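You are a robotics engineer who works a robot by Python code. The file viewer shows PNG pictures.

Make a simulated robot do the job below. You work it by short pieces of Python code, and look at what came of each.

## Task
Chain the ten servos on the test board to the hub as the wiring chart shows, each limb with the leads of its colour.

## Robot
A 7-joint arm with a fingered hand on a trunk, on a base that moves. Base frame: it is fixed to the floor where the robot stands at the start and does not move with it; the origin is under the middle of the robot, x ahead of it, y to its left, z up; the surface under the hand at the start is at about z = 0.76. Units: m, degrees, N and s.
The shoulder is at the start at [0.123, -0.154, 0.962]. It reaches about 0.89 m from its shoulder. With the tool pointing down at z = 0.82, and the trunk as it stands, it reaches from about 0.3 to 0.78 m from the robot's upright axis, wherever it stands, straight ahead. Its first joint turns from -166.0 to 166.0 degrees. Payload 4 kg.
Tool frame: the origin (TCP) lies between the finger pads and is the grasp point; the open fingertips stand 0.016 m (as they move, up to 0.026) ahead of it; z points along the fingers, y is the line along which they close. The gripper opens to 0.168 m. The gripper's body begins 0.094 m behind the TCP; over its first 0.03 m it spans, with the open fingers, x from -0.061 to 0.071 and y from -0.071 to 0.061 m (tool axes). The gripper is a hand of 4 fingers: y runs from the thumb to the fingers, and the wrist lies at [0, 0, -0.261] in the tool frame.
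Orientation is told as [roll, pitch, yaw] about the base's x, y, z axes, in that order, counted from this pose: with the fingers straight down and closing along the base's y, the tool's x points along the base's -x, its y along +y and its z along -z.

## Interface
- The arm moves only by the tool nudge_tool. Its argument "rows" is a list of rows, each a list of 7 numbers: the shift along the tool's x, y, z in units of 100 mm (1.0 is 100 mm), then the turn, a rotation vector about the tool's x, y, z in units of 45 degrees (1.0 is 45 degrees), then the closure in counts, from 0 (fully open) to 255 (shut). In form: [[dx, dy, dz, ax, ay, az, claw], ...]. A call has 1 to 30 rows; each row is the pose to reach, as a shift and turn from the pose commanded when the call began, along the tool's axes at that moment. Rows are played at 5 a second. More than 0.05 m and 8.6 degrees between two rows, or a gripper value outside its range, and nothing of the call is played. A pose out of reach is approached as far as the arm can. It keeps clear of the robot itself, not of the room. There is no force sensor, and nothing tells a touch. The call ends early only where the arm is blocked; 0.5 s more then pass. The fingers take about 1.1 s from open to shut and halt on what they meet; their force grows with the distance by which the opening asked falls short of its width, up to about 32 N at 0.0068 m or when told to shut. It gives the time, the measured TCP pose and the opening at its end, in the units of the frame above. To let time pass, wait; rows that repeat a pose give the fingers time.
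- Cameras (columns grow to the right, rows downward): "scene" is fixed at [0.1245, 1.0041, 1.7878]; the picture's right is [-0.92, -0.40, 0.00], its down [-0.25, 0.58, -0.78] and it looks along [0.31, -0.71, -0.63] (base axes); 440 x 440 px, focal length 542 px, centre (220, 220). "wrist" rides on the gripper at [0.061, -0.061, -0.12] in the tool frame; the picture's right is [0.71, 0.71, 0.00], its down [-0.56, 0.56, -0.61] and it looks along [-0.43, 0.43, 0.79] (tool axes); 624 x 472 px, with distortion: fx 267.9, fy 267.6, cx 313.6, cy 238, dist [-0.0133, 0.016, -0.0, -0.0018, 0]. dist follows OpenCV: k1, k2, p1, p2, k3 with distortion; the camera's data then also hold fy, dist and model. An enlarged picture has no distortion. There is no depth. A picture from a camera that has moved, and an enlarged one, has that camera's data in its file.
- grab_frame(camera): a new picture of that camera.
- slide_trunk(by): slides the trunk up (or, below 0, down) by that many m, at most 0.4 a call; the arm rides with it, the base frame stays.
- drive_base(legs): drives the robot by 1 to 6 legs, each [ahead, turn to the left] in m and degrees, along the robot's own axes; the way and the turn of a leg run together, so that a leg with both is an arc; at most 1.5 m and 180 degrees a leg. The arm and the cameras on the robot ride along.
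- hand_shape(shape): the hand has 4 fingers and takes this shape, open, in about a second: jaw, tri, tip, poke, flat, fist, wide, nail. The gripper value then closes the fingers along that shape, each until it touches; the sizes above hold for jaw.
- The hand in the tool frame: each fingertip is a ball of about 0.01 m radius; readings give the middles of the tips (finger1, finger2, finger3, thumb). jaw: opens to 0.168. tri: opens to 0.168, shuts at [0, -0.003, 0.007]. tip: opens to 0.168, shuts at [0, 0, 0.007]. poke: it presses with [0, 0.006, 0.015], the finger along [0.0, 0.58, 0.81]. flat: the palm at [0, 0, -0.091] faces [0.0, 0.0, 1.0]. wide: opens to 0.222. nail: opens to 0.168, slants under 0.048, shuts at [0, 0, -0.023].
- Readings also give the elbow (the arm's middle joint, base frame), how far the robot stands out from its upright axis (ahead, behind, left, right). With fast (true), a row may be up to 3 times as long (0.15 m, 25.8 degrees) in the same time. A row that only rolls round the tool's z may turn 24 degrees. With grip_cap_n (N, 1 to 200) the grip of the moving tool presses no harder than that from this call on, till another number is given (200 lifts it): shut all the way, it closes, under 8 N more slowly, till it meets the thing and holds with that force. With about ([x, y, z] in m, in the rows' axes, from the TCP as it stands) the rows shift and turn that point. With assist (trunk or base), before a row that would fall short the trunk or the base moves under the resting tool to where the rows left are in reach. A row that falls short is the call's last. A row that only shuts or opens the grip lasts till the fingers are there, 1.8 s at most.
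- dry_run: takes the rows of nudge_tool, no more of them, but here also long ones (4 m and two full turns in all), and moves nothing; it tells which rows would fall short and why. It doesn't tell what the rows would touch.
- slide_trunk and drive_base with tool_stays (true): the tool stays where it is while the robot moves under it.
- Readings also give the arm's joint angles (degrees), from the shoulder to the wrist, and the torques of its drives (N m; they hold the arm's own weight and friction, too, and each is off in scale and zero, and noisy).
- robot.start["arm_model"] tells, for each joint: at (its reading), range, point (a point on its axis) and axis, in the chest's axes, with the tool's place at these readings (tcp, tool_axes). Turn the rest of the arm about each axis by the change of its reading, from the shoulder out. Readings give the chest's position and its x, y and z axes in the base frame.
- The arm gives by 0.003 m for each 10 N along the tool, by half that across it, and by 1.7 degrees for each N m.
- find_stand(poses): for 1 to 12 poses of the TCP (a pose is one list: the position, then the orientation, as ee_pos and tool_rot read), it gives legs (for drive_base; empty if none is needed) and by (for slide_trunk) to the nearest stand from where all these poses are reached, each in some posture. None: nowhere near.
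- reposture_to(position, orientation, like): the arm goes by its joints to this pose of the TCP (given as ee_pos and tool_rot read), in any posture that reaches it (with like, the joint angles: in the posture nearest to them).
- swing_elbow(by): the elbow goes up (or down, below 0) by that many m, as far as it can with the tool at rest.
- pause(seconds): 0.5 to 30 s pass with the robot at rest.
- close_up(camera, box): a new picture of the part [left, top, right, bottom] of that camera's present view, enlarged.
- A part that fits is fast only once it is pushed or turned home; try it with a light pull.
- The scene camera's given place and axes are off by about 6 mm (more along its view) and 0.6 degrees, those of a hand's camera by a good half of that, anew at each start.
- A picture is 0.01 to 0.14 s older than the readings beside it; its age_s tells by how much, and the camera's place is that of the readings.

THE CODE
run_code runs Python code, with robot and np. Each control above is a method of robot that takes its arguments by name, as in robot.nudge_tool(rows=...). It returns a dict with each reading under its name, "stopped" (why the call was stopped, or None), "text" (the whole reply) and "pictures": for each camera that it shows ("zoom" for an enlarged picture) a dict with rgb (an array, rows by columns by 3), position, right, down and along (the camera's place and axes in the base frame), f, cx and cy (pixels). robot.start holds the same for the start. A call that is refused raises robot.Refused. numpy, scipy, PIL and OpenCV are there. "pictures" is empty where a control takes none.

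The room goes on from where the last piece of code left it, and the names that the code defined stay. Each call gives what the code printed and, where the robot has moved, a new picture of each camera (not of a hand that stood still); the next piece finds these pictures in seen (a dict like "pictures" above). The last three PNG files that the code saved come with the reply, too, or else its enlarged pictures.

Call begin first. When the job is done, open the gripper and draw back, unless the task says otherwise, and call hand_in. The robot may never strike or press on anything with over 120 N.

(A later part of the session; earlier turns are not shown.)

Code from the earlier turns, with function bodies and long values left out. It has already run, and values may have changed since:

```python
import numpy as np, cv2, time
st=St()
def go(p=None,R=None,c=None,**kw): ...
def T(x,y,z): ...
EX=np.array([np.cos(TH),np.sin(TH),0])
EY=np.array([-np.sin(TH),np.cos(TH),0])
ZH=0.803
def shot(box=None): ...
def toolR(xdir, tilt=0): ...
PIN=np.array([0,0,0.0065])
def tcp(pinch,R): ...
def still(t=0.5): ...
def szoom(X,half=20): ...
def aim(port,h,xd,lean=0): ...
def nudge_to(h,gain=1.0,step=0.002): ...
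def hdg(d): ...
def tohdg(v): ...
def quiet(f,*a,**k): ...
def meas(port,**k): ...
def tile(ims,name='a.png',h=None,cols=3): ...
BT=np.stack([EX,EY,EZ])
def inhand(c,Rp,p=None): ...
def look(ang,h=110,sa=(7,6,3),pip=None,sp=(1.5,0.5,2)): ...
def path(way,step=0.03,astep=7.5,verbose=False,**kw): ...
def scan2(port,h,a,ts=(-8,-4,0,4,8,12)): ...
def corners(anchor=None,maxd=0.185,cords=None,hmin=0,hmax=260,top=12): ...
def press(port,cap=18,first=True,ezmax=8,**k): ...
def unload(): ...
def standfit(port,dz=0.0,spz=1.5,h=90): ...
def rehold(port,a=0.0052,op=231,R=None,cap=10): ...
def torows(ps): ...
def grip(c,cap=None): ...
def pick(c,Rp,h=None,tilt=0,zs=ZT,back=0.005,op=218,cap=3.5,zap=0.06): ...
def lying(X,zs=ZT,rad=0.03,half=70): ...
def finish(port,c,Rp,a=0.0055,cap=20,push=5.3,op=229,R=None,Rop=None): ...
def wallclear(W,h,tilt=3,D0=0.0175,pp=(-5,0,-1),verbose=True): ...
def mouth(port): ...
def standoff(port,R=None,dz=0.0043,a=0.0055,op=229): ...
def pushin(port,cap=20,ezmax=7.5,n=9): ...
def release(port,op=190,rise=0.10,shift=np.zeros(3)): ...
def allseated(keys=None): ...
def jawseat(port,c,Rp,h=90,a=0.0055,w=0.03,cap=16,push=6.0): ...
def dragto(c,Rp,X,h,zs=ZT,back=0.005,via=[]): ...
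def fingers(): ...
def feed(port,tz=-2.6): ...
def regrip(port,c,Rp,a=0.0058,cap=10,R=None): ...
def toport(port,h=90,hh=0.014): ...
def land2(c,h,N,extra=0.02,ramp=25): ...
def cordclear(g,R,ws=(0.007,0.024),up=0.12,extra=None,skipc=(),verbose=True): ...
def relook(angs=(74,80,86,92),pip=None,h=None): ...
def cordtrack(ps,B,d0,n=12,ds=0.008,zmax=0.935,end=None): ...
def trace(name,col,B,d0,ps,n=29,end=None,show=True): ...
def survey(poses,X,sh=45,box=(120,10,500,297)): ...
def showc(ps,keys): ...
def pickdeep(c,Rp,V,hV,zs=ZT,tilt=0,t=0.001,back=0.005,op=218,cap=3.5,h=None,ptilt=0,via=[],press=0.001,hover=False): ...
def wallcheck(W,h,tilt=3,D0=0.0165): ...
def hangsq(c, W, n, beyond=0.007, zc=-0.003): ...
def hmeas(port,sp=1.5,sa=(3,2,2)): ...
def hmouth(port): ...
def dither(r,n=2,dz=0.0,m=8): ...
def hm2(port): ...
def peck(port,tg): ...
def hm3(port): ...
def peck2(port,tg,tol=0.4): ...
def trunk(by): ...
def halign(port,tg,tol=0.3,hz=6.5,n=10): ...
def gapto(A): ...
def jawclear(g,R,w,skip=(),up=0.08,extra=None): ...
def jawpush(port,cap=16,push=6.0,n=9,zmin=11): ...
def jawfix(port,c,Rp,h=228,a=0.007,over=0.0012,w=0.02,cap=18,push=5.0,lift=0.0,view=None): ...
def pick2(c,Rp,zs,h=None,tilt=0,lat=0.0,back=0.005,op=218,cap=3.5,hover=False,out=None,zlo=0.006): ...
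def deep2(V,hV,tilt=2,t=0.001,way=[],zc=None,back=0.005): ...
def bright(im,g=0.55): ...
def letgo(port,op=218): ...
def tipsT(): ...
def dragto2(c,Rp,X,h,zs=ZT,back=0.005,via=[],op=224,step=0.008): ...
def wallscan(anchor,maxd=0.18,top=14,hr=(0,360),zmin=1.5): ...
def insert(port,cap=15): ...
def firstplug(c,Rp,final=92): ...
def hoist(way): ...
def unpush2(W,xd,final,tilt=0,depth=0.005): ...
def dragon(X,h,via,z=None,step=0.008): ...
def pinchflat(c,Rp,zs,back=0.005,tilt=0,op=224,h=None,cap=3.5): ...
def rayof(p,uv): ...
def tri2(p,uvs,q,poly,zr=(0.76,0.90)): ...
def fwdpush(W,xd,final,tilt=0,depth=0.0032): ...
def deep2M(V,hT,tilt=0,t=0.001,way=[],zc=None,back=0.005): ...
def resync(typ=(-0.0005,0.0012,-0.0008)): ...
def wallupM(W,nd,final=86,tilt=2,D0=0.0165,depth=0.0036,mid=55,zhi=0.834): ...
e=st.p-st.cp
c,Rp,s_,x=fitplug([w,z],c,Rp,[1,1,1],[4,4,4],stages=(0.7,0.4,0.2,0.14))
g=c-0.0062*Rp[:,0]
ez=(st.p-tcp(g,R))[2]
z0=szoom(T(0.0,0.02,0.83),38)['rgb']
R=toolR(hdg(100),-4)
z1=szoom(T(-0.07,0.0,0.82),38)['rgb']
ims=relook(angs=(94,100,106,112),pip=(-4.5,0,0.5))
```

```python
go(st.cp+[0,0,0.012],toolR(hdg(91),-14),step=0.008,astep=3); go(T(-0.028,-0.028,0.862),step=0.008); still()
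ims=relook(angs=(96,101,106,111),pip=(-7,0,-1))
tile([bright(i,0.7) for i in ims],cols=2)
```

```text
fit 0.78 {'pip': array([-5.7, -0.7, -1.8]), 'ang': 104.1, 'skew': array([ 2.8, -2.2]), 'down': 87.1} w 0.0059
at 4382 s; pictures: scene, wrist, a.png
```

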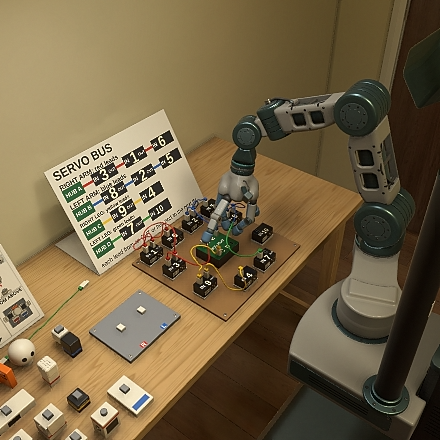

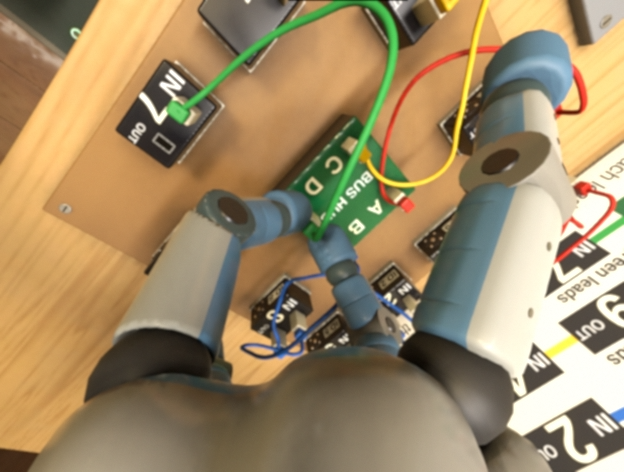

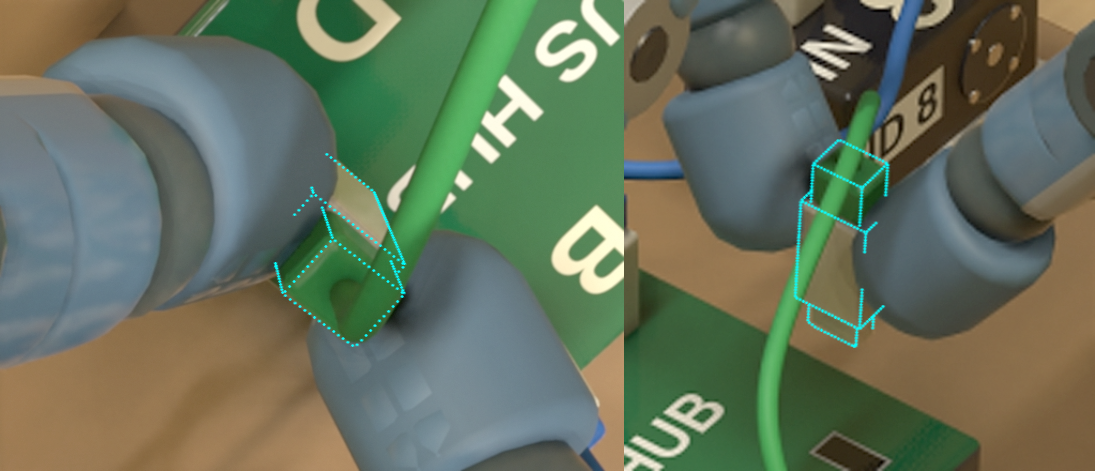

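```python
ims=toport('D',90,hh=0.014); print(st.w,tipsT())
grip(255,cap=5)
ims2=mouth('D'); print(st.w,tipsT())
tile([bright(i,0.6) for i in ims+ims2],cols=2)
```

```text
tool hdg 87.1 tilt -14.1
 clear f1,f2,f3,th [[44.1, 0.4, 5.3, 9.2], [40.4, 0.4, 4.0, 9.2], [25.7, 0.4, 3.9, 9.2]]
  tip [-0.6  1.3 13.6] lean [-0.4  0.2] yaw -0.2 pip [-5.5 -1.  -1.9] ang 103.8 cc 0.58 err [-0.4  1.  -1.1]
0.0059 [[-20, 76, 875], [-15, -30, 839], [-32, -139, 819], [-37, -28, 839]]
  tip [-0.7  0.6  4.9] lean [-0.2 -0.1] yaw -0.3 pip [-5.9 -0.8 -1.9] ang 104.1 cc 0.59 err [-0.6  2.4  0.9]
  tip [0.8 0.5 1.3] lean [-2.3  2.4] yaw -0.8 pip [-5.2 -0.6 -1.9] ang 101.7 cc 0.53 err [ 0.7  1.  -0.4]
  tip [0.4 0.5 0.9] lean [-1.3  4.5] yaw -1.3 pip [-5.3 -0.5 -1.9] ang 99.7 cc 0.54 err [0.1 0.7 0.2]
0.0059 [[-19, 74, 862], [-13, -32, 826], [-30, -141, 807], [-36, -30, 826]]
at 4389 s; pictures: scene, wrist, a.png
```

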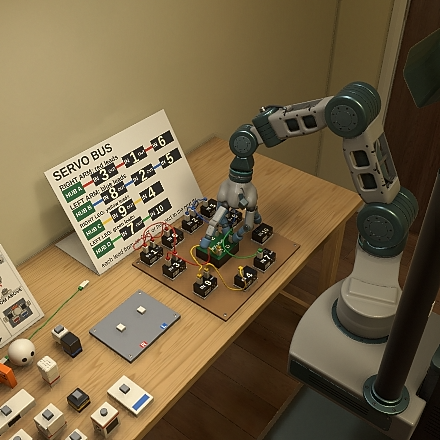

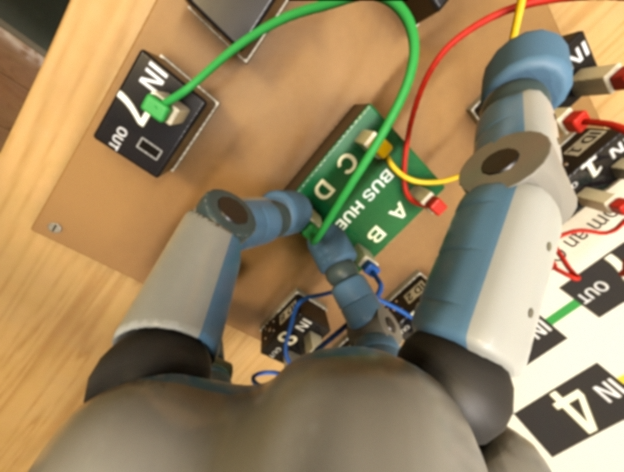

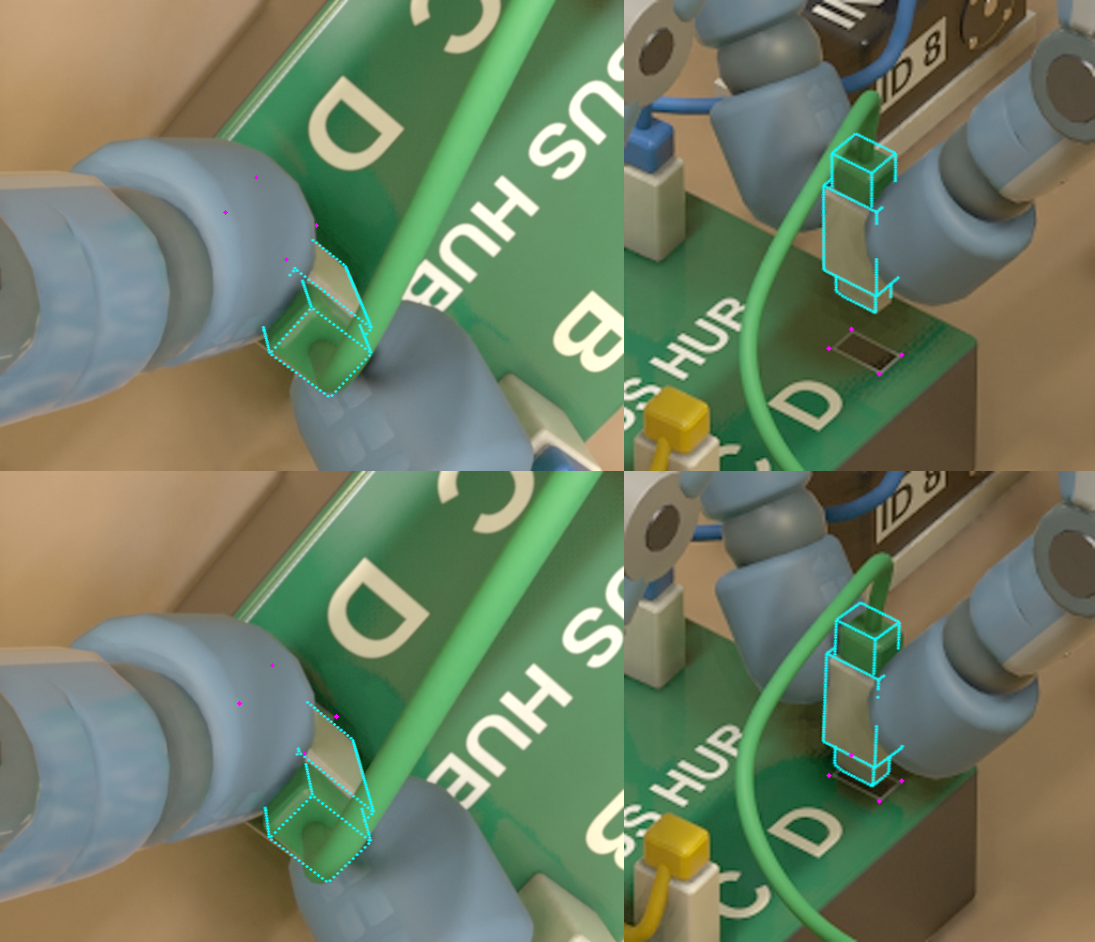

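```python
go(st.cp+[0,0,0.005],step=0.002); still(); ims=meas('D'); ims=meas('D')
pp,R=aim('D',0.005,hdg(91)); print(tohdg(R[:,0]),np.degrees(np.arcsin(-R[2,0])),np.degrees(np.arcsin(R[2,1])))
go(pp-0.6*(st.p-st.cp),R,step=0.003,astep=2); still(); ims=meas('D')
tile([bright(i,0.6) for i in ims],cols=2); print(tipsT())
```

```text
tip [-0.3 -0.7  5. ] lean [-2.3  0.7] yaw -0.9 pip [-5.1 -0.9 -2. ] ang 103.4 cc 0.53 err [-0.7  1.  -1.4]
  tip [-0.3 -0.8  5. ] lean [-2.3  0.7] yaw -0.7 pip [-5.1 -0.9 -2. ] ang 103.4 cc 0.53 err [-0.7  1.  -1.4]
89.07131060351524 -13.415637580203324 -0.503101319395093
  tip [0.7 0.9 5.7] lean [0.5 0. ] yaw -0.1 pip [-5.4 -0.6 -1.9] ang 103.6 cc 0.63 err [0.6 1.6 0. ]
[[-22, 77, 866], [-13, -30, 831], [-27, -138, 812], [-36, -28, 831]]
at 4393 s; pictures: scene, wrist, a.png
```

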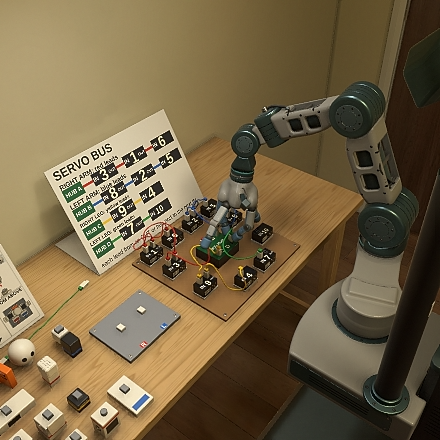

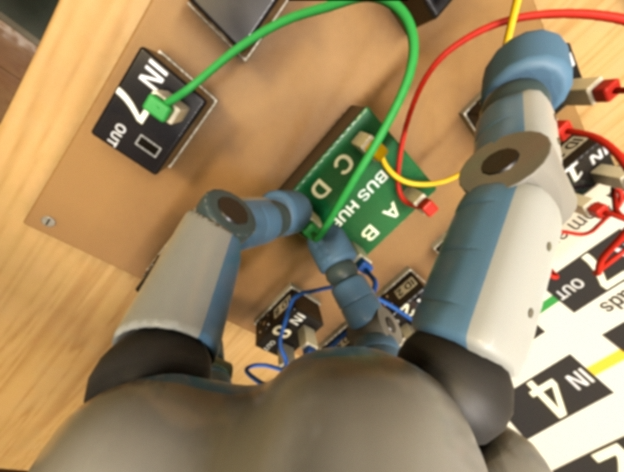

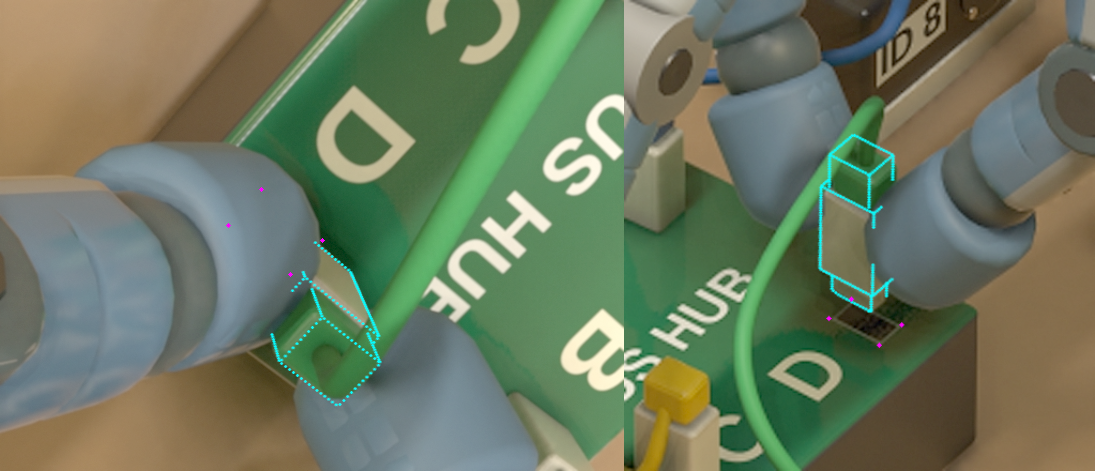

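```python
for i in range(3):
    quiet(nudge_to,3.2,0.8); ims=meas('D')
    if np.hypot(*st.e[:2])<0.5: break
go(st.cp-[0,0,0.0035],step=0.0015); still(); ims=meas('D')
tile([bright(i,0.6) for i in ims],cols=2); print(tipsT())
```

```text
tip [0.4 0.4 2.1] lean [0.7 0.1] yaw -0.5 pip [-4.6 -0.9 -2. ] ang 103.6 cc 0.52 err [-0.9  1.6 -2.1]
  tip [0.4 0.6 3.3] lean [0.6 0.1] yaw -0.6 pip [-4.  -1.3 -2.1] ang 103.4 cc 0.56 err [ 0.1  2.9 -2.6]
  tip [0.1 0.5 3.3] lean [0.1 0.1] yaw -0.9 pip [-4.  -1.3 -2.2] ang 103.4 cc 0.57 err [ 0.5  3.2 -2.5]
  tip [-0.5  0.8  1.4] lean [2.4 2.9] yaw -0.6 pip [-5.3 -1.1 -2.1] ang 100.6 cc 0.57 err [-0.5  1.4  0.6]
[[-24, 75, 862], [-15, -31, 827], [-29, -140, 808], [-38, -30, 826]]
at 4398 s; pictures: scene, wrist, a.png
```

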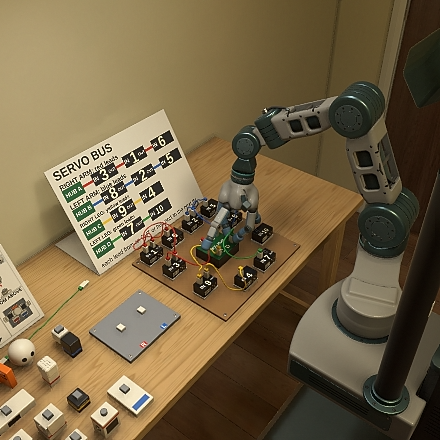

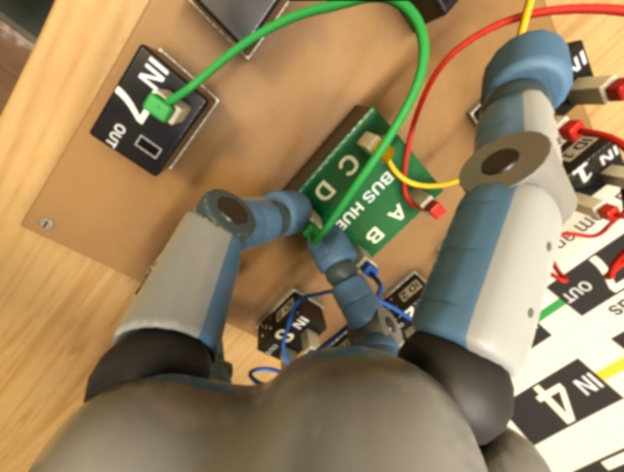

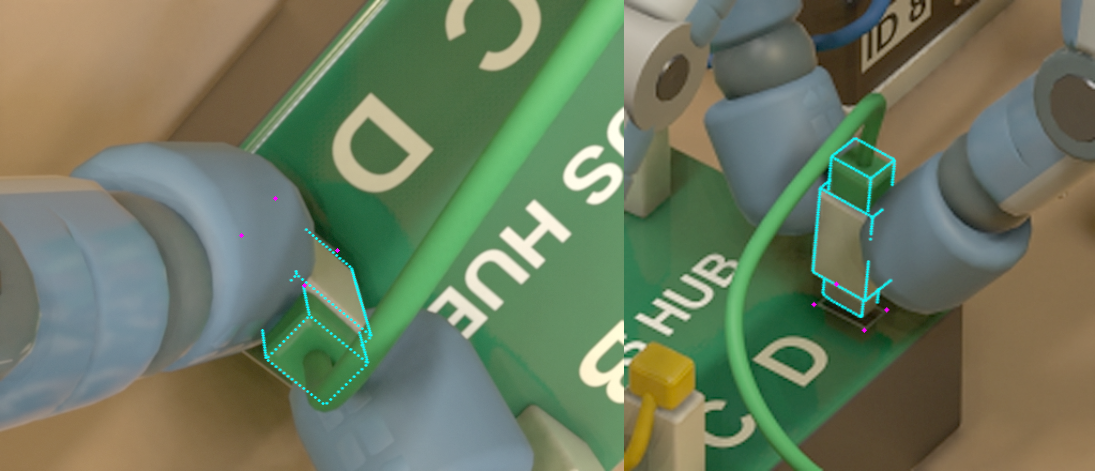

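```python
go(st.cp+[0,0,0.003],step=0.0015); still(); ims=meas('D')
for i in range(3):
    d=np.array([0.1,-0.45])-st.e[:2]
    if np.hypot(*d)<0.45: break
    go(st.cp+0.8*(d[0]*EX+d[1]*EY)/1000+[0,0,(2.8-st.e[2])/2000]); still(); ims=meas('D')
for i in range(3):
    go(st.cp-[0,0,0.0013]); still(); ims=meas('D')
    if st.e[2]<0.2 or np.abs(st.lean).max()>2.5: break
tile([bright(i,0.6) for i in ims],cols=2); print(tipsT())
```

```text
tip [ 0.2 -1.3  3. ] lean [ 2.3 -0.1] yaw -1.1 pip [-5.4 -1.3 -2.2] ang 103.7 cc 0.54 err [ 0.1  0.1 -0.9]
  tip [-0.4 -0.5  3.2] lean [2.4 0. ] yaw -0.9 pip [-5.3 -1.3 -2.1] ang 103.5 cc 0.58 err [-0.2  0.7 -1. ]
  tip [0.3 0.2 3.1] lean [ 2.6 -0.2] yaw -0.7 pip [-4.9 -1.4 -2.2] ang 103.8 cc 0.61 err [-0.   2.1 -0.1]
  tip [-0.4 -0.6  3. ] lean [2.7 0. ] yaw -1.1 pip [-5.5 -1.1 -2. ] ang 103.5 cc 0.6 err [-1.1  1.7  0.3]
  tip [-0.8  0.6  1.9] lean [2.8 1.5] yaw -1.1 pip [-6.3 -0.7 -1.8] ang 102.0 cc 0.59 err [-0.6  1.7  1.1]
[[-24, 75, 863], [-15, -31, 829], [-29, -140, 810], [-38, -30, 828]]
at 4403 s; pictures: scene, wrist, a.png
```

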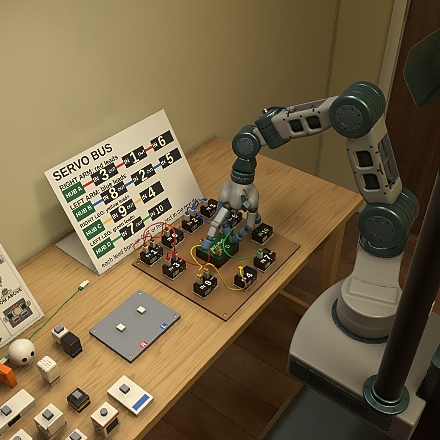

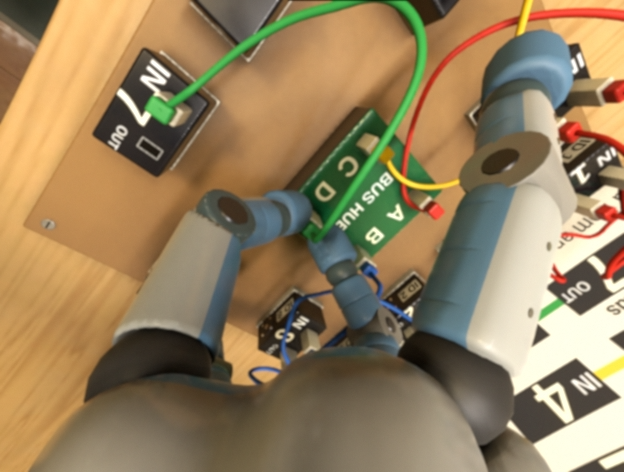

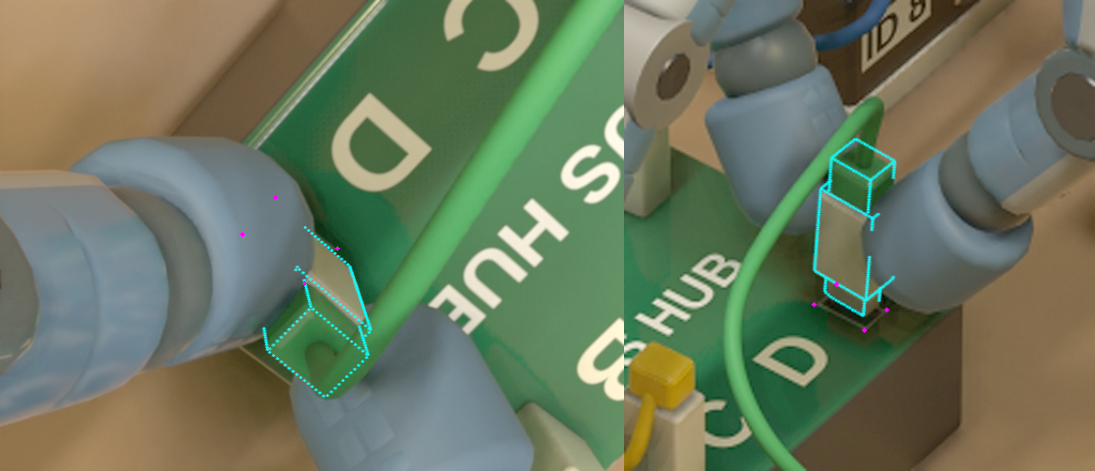

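```python
go(st.cp+0.0012*EX+0.0006*EY); still(); ims=meas('D')
for i in range(4):
    z0=st.p[2]; go(st.cp-[0,0,0.0013]); still(); ims=meas('D'); print('   hp',round(((st.p+st.R@PIN)[2]-ZH)*1000,1))
    if st.e[2]<-1.8 or np.abs(st.lean).max()>4 or (st.p-st.cp)[2]>0.0025: break
tile([bright(i,0.6) for i in ims],cols=2); print(tipsT())
```

```text
tip [1.1 0.7 1.9] lean [2.4 0.1] yaw -1.0 pip [-4.9 -1.4 -2.2] ang 103.5 cc 0.54 err [-0.5  2.6 -1.1]
  tip [1.2 0.5 0.4] lean [ 2.4 -0.1] yaw -1.2 pip [-5.6 -1.2 -2.2] ang 103.7 cc 0.52 err [0.2 1.4 0.3]
   hp 23.1
  tip [1.2 0.6 0.2] lean [1.8 0.8] yaw -0.8 pip [-4.2 -1.3 -2.1] ang 102.8 cc 0.49 err [-0.5  1.3 -0.4]
   hp 21.1
  tip [ 1.4  0.4 -0.1] lean [1.9 0.4] yaw -0.8 pip [-4.  -1.4 -2.2] ang 103.1 cc 0.5 err [1. 1. 1.]
   hp 21.2
  tip [ 1.4  0.3 -0.4] lean [1.3 1.3] yaw -0.8 pip [-3.9 -1.3 -2.1] ang 102.3 cc 0.52 err [-0.2  1.6  1.6]
   hp 20.5
[[-23, 70, 852], [-14, -30, 824], [-27, -134, 804], [-35, -29, 825]]
at 4408 s; pictures: scene, wrist, a.png
```

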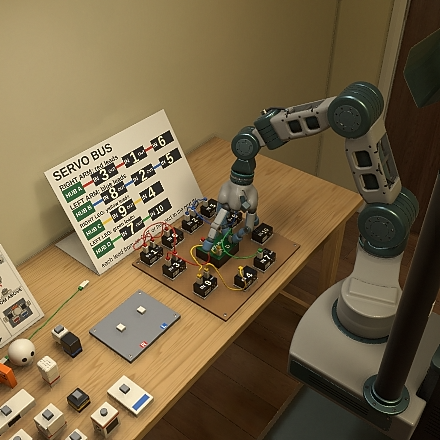

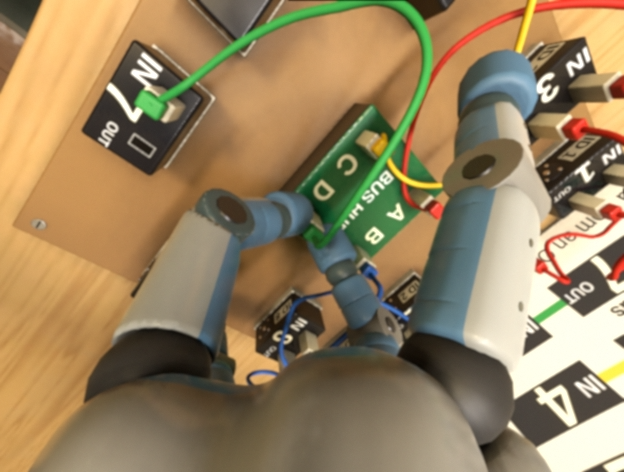

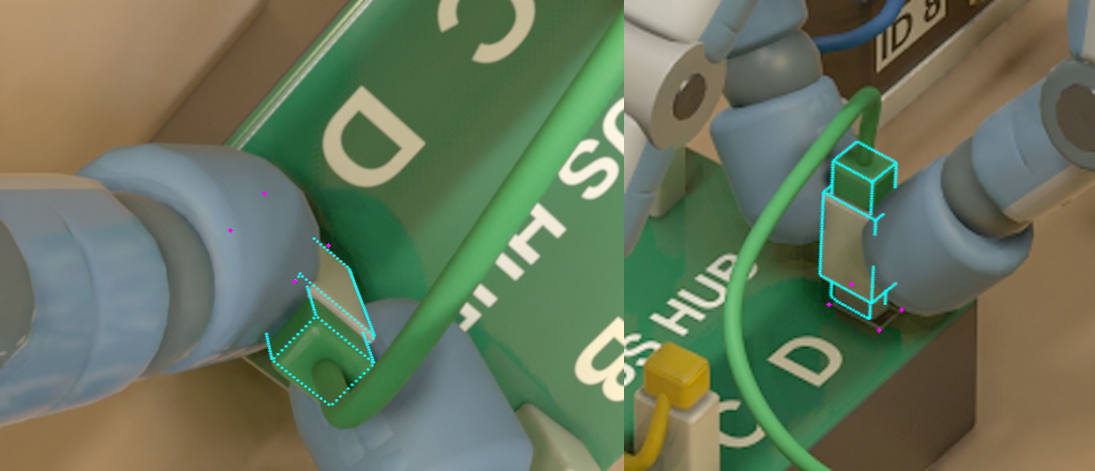

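```python
go(st.cp+[0,0,0.0026]-0.0006*EX,step=0.002); still(); go(st.cp-0.0007*EX); still(); ims=meas('D')
c,Rp,ims2=standfit('D',0.007,1.5,90); print(inhand(c,Rp))
tile([bright(i,0.6) for i in ims+ims2],cols=2); print(tipsT())
```

```text
tip [ 0.1  1.  -0.3] lean [2.  1.7] yaw -1.2 pip [-4.4 -0.7 -2. ] ang 101.9 cc 0.49 err [-0.6  1.7 -0.5]
  stand tip [0.4 0.7 0.1] rot [ 0.5 -0.7 -4. ] fit 1.04 0.5
{'pip': array([-3.9, -0.6, -2. ]), 'ang': 102.9, 'skew': array([ 4.4, -0.7]), 'down': 85.9}
[[-24, 73, 857], [-15, -30, 824], [-29, -138, 806], [-38, -29, 823]]
at 4410 s; pictures: scene, wrist, a.png
```

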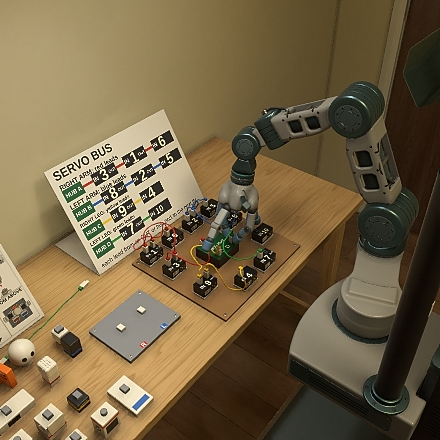

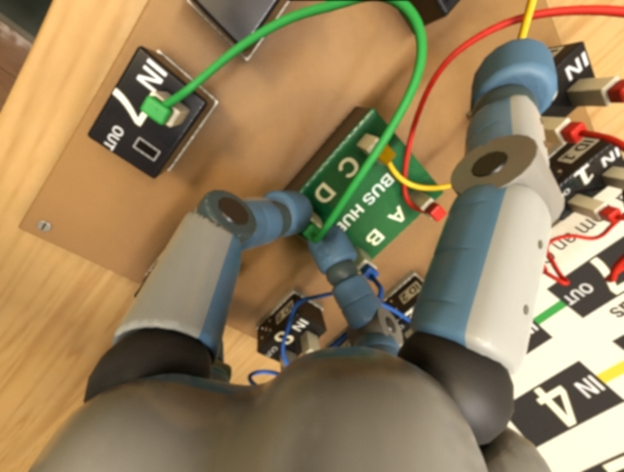

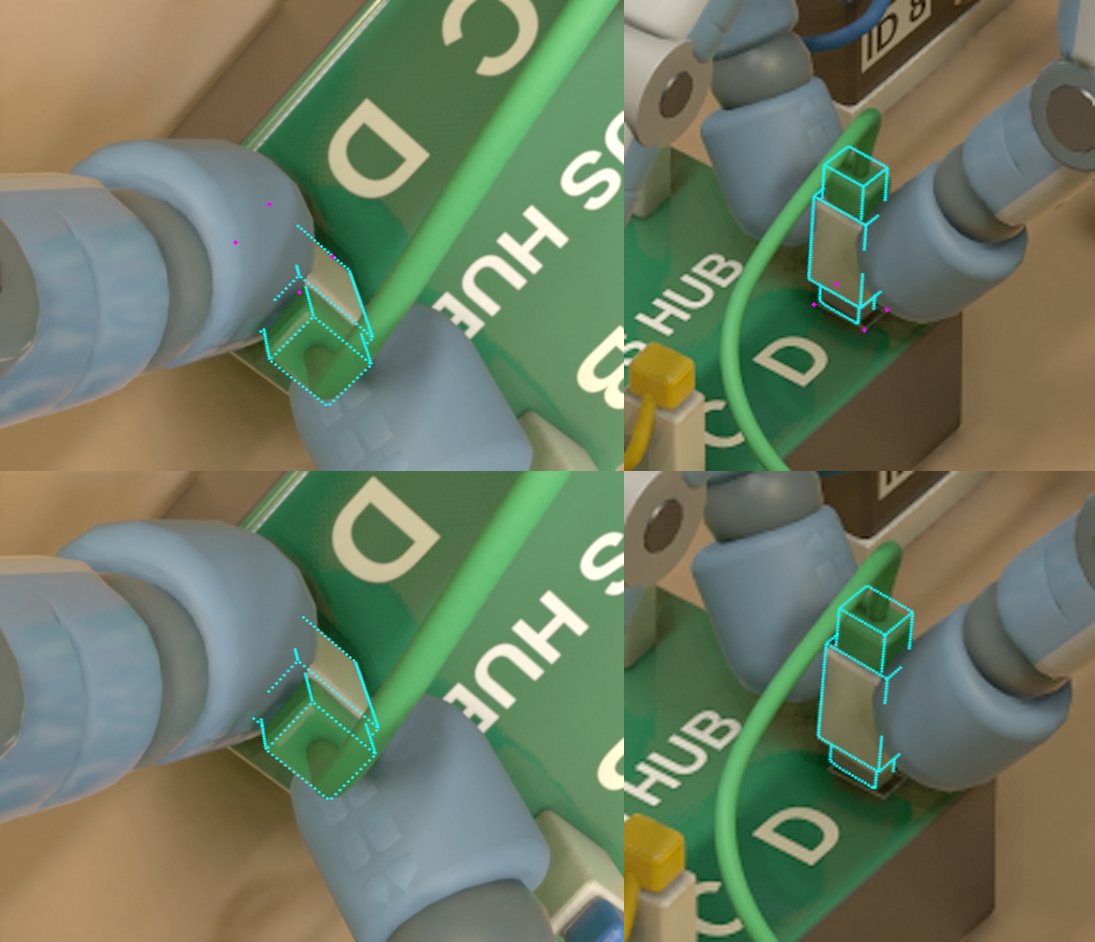

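```python
grip(255,cap=8); still(0.5); ims=meas('D')
for i in range(4):
    go(st.cp-[0,0,0.0013]-(0.0002*EY if i==0 else 0)); still(); ims=meas('D'); print('   hp',round(((st.p+st.R@PIN)[2]-ZH)*1000,1),st.w)
    if st.e[2]<-2.2 or np.abs(st.lean).max()>4.5 or (st.p-st.cp)[2]>0.003: break
tile([bright(i,0.6) for i in ims],cols=2); print(tipsT())
```

```text
tip [ 0.5  0.8 -0.6] lean [2.6 1.4] yaw -1.0 pip [-4.8 -0.7 -2. ] ang 102.3 cc 0.48 err [-0.4  1.7 -0.4]
  tip [ 0.6  0.9 -0.6] lean [2.5 1.5] yaw -0.7 pip [-3.6 -0.9 -1.9] ang 102.0 cc 0.46 err [ 0.3  1.8 -0. ]
   hp 20.2 0.0061
  tip [ 0.5  0.8 -0.7] lean [2.9 3.4] yaw -0.9 pip [-3.7 -0.7 -1.9] ang 100.2 cc 0.39 err [-0.9  0.2 -0. ]
   hp 18.9 0.0061
  tip [ 0.5  0.7 -0.9] lean [2.7 3.7] yaw -1.1 pip [-3.7 -0.7 -1.9] ang 99.9 cc 0.35 err [-2.7 -0.3  2.1]
   hp 19.7 0.0061
  tip [ 0.5  0.6 -1.4] lean [2.8 4.4] yaw -1.9 pip [-3.9 -0.7 -1.8] ang 99.1 cc 0.46 err [-1.   1.3  2.8]
   hp 19.1 0.0062
[[-24, 65, 846], [-16, -31, 823], [-29, -125, 800], [-38, -30, 823]]
at 4416 s; pictures: scene, wrist, a.png
```

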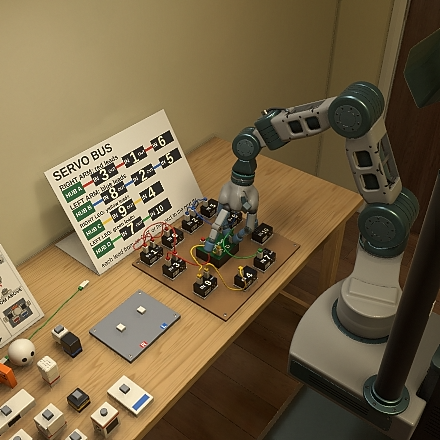

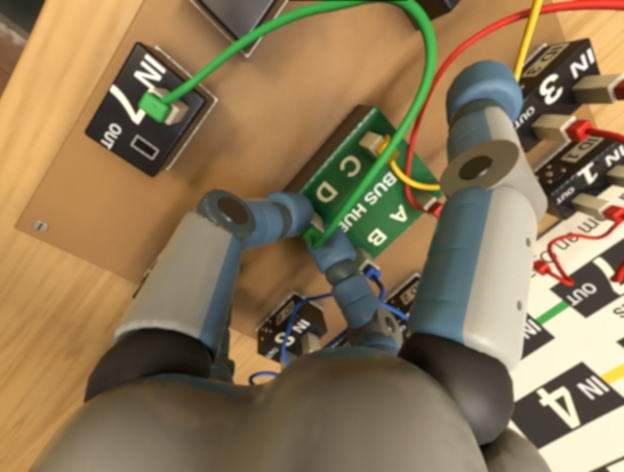

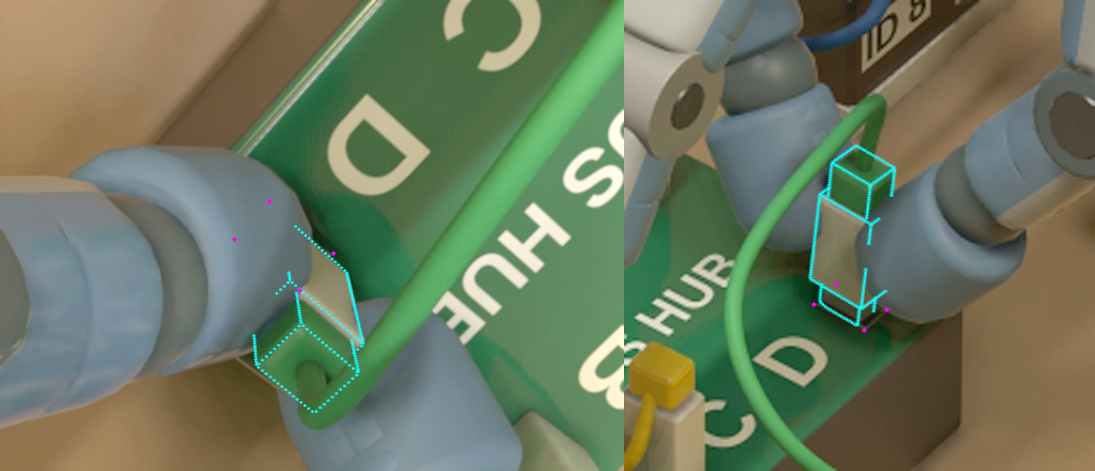

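```python
go(st.cp+0.0014*EY+0.0008*EX+[0,0,0.0006],step=0.001); still(); ims=meas('D'); print('   hp',round(((st.p+st.R@PIN)[2]-ZH)*1000,1),st.w)
c,Rp,ims2=standfit('D',0.005,1.5,90); print(inhand(c,Rp))
tile([bright(i,0.6) for i in ims+ims2],cols=2); print(tipsT())
```

```text
tip [ 0.6  0.7 -1.4] lean [1.3 3.3] yaw -1.7 pip [-3.4 -1.  -1.8] ang 100.2 cc 0.42 err [-0.8 -0.4  1.8]
   hp 18.7 0.0062
  stand tip [ 0.5  0.6 -1.3] rot [ 1.9 -1.7 -2.4] fit 1.09 0.36
{'pip': array([-3. , -1.1, -2.4]), 'ang': 101.9, 'skew': array([2.7, 0.8]), 'down': 87.1}
[[-23, 64, 846], [-14, -31, 822], [-27, -125, 800], [-36, -30, 823]]
at 4417 s; pictures: scene, wrist, a.png
```

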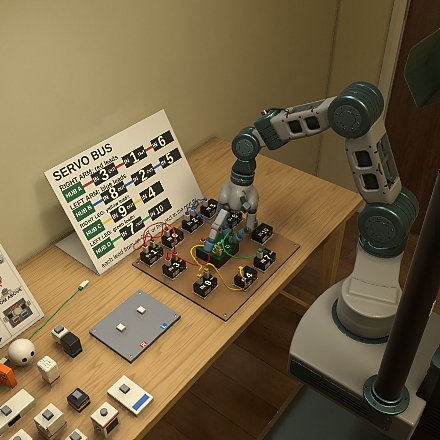

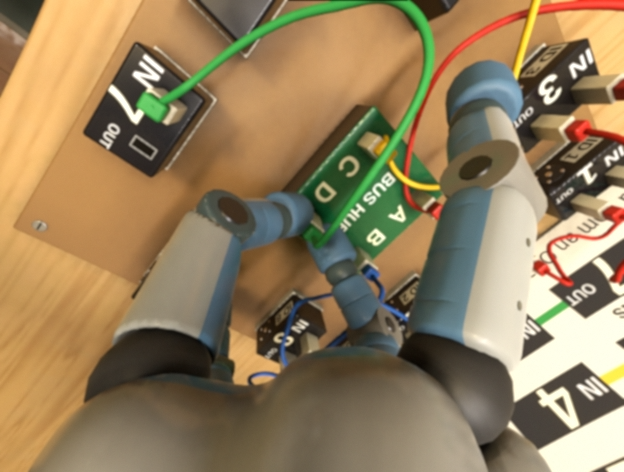

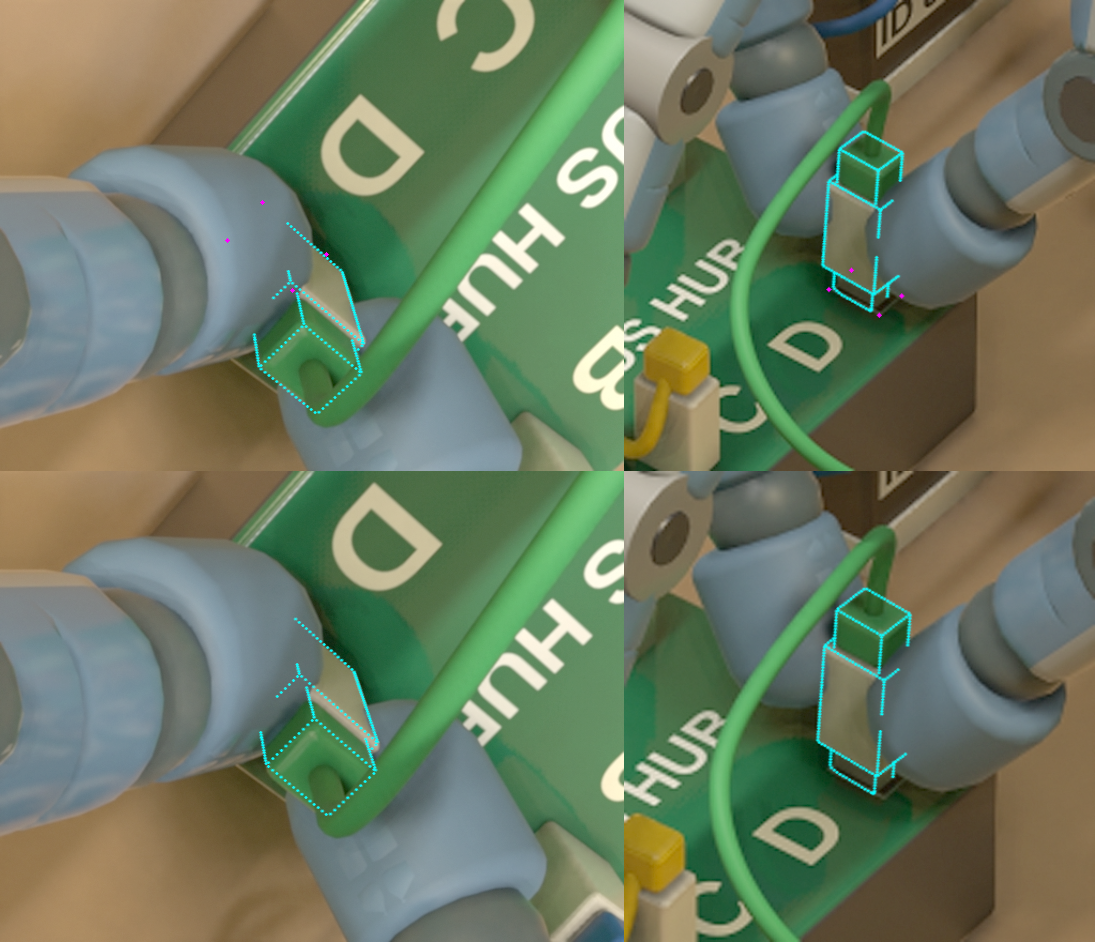

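```python
go(st.cp+0.0009*EY+0.0004*EX,step=0.001); still(); st.dz=0.0052
c,Rp,ims=pushin('D',cap=16,n=5); print(inhand(c,Rp),tipsT())
tile([bright(i,0.6) for i in ims]+[shot([260,190,460,341])['rgb'],szoom(T(0.015,-0.03,0.83),20)['rgb']],cols=2)
```

```text
ez 3.6 hp 18.7 tip [ 0.1  0.5 -1.7] lean [-1.1 -1.1] yaw 1.2 w 0.0068
  ez 5.0 hp 18.3 tip [-0.   0.7 -1.6] lean [-1.6 -0.9] yaw 0.5 w 0.0069
  ez 2.2 hp 13.7 tip [ 0.1  0.2 -5. ] lean [-1.9 -4. ] yaw 2.0 w 0.007
  ez 4.4 hp 14.1 tip [ 0.8 -0.9 -4.1] lean [ 1.1 -2.9] yaw 1.7 w 0.007
  ez 3.4 hp 11.3 tip [ 0.1  0.5 -6.7] lean [-0.5  0.7] yaw 0.4 w 0.0068
{'pip': array([-1. ,  0.2, -2.3]), 'ang': 103.0, 'skew': array([-0.4, -1.6]), 'down': 89.1} [[-25, 64, 839], [-15, -31, 814], [-29, -124, 793], [-36, -30, 815]]
at 4425 s; pictures: scene, wrist, a.png
```

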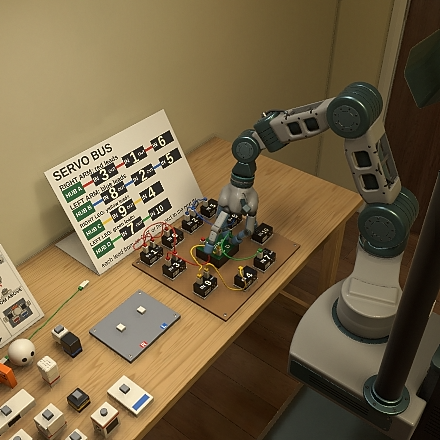

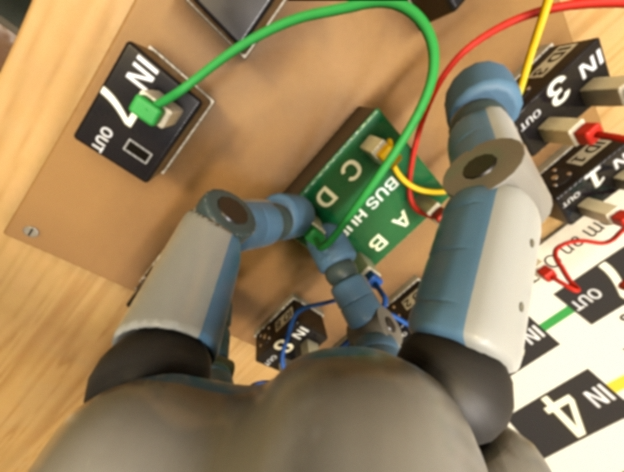

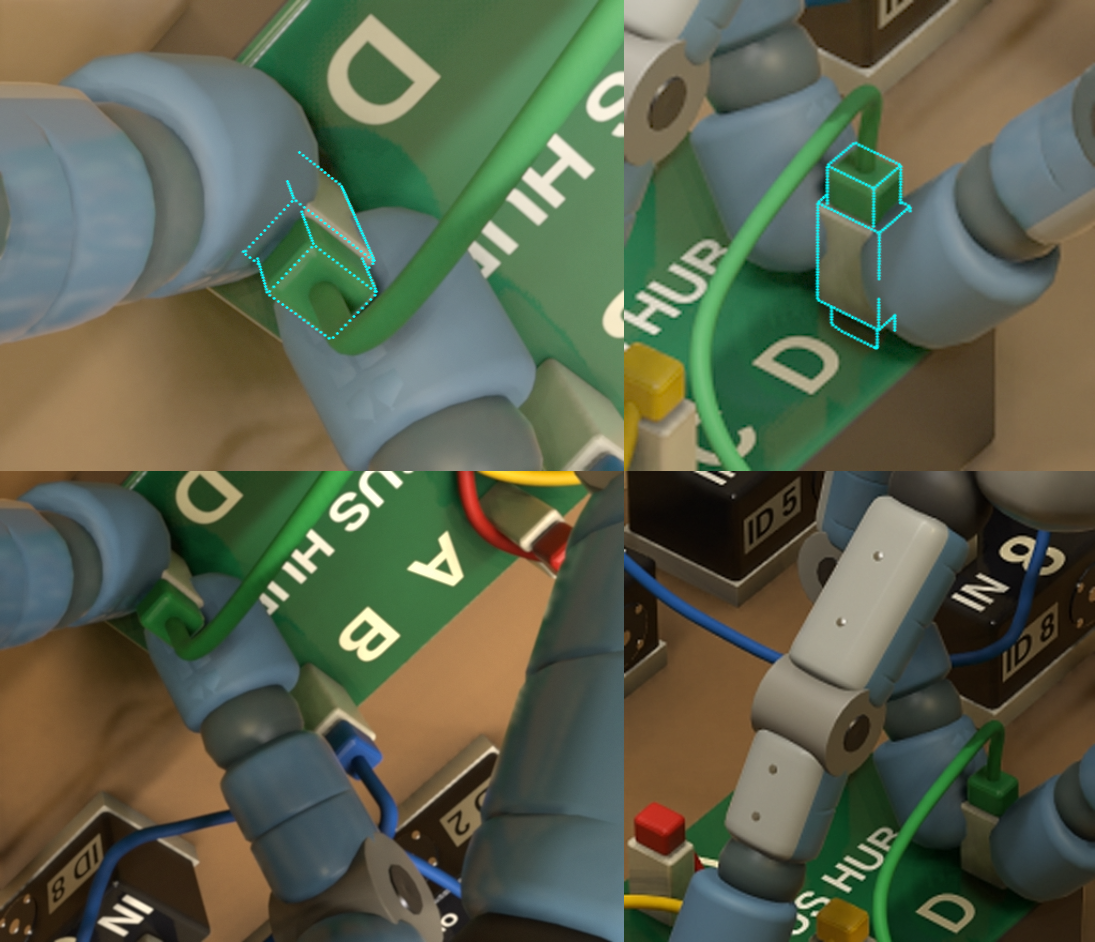

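```python
unload(); grip(255,cap=5)
c,Rp,ims=standoff('D',toolR(hdg(90),-14),dz=0.0,a=0.0078,op=228)
print(st.w,inhand(c,Rp))
assert st.fit>0.8
regrip('D',c,Rp,a=0.0072,cap=10)
c,Rp,ims2=pushin('D',cap=22,n=6); print(inhand(c,Rp))
tile([bright(i,0.6) for i in ims+ims2],cols=2)
```

```text
stand tip [ 0.3  0.1 -7.1] rot [-3.6  0.3 -0.7] fit 1.32 0.5
0.0163 {'pip': array([-7.8, -0.1, -0.9]), 'ang': 104.4, 'skew': array([ 0.5, -3.6]), 'down': 89.2}
  regrip w 0.0053 {'pip': array([-6.1,  0.5,  2. ]), 'ang': 104.4, 'skew': array([ 0.5, -3.6]), 'down': 89.2}
  ez 0.1 hp 15.5 tip [ 0.3  0.5 -6.8] lean [-0.8  1.6] yaw 0.8 w 0.0057
  ez 0.9 hp 14.5 tip [ 0.2  0.4 -6.7] lean [-1.3  0.1] yaw 1.3 w 0.0059
  ez 2.4 hp 14.2 tip [ 0.1  0.6 -6.6] lean [-1.2  0.3] yaw 1.0 w 0.006
  ez 4.5 hp 14.5 tip [ 0.4 -1.1 -4.7] lean [-0.1 -4.1] yaw -0.5 w 0.0063
  ez 5.8 hp 14.0 tip [ 0.4 -0.9 -4.4] lean [ 0.2 -3.3] yaw -0.1 w 0.0065
  ez 8.4 hp 14.8 tip [ 0.9 -0.8 -4.4] lean [ 2.2 -2.8] yaw 0.6 w 0.0069
{'pip': array([-2.2, -0.4,  1.1]), 'ang': 107.0, 'skew': array([ 1.7, -0.4]), 'down': 86.5}
at 4441 s; pictures: scene, wrist, a.png
```

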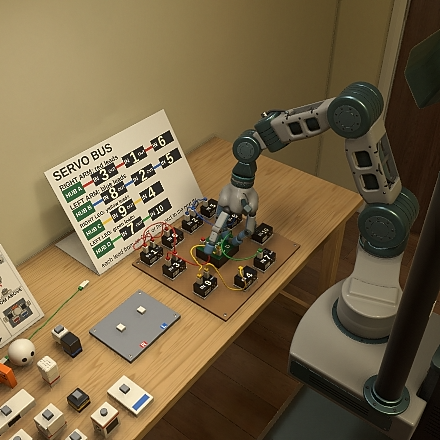

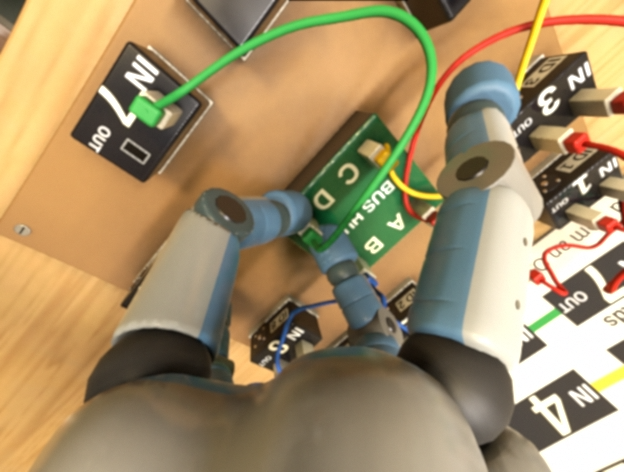

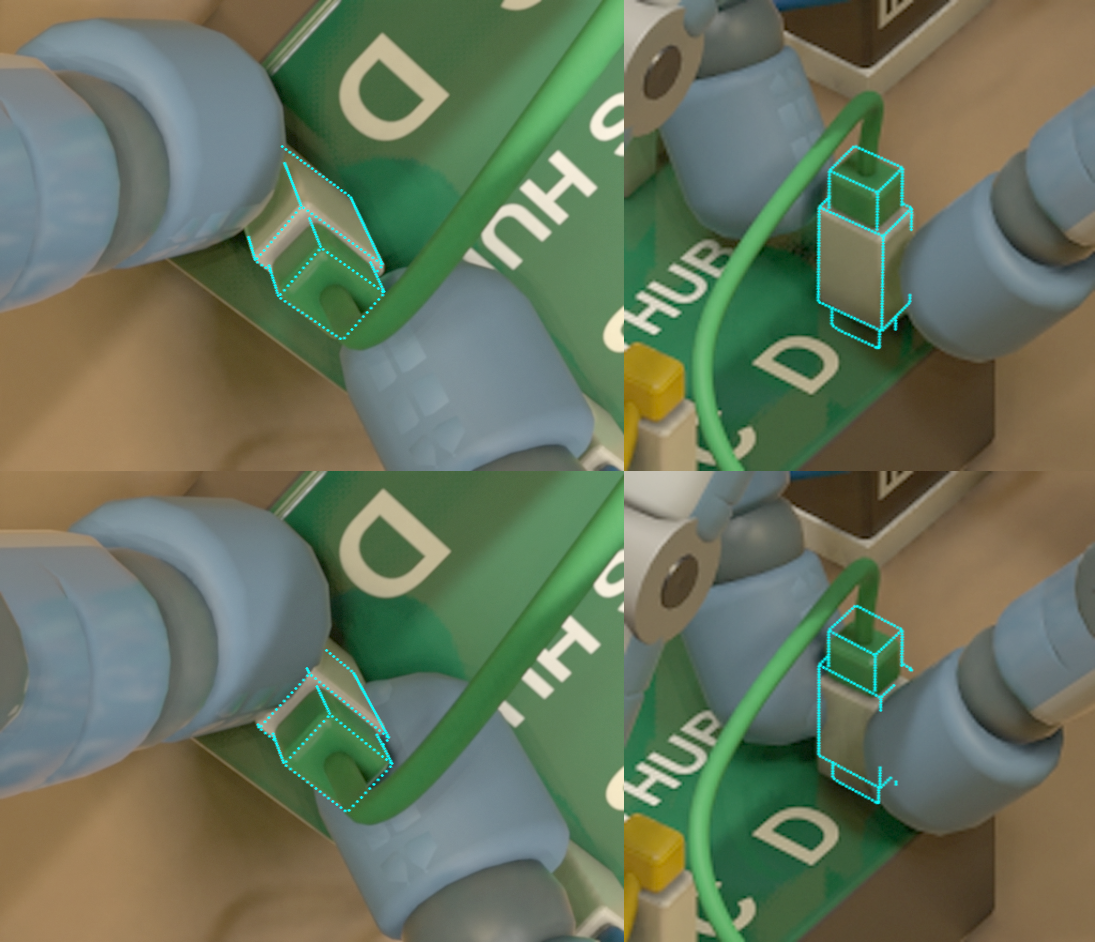

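```python
letgo('D',op=224)
path([(st.cp+[0,0,0.008],None,224,0.004)]); still()
c,Rp,ims=standfit('D',0.0,0.8,90)
path([(st.cp+[0,0,0.025],None,224,0.005)]); still()
tile([bright(i,0.6) for i in ims]+[shot()['rgb'],szoom(T(-0.01,-0.01,0.83),42)['rgb']],cols=2)
```

```text
stand tip [ 0.2  0.3 -7.1] rot [-3.6 -0.3 -0.5] fit 1.22 0.59
at 4451 s; pictures: scene, wrist, a.png
```

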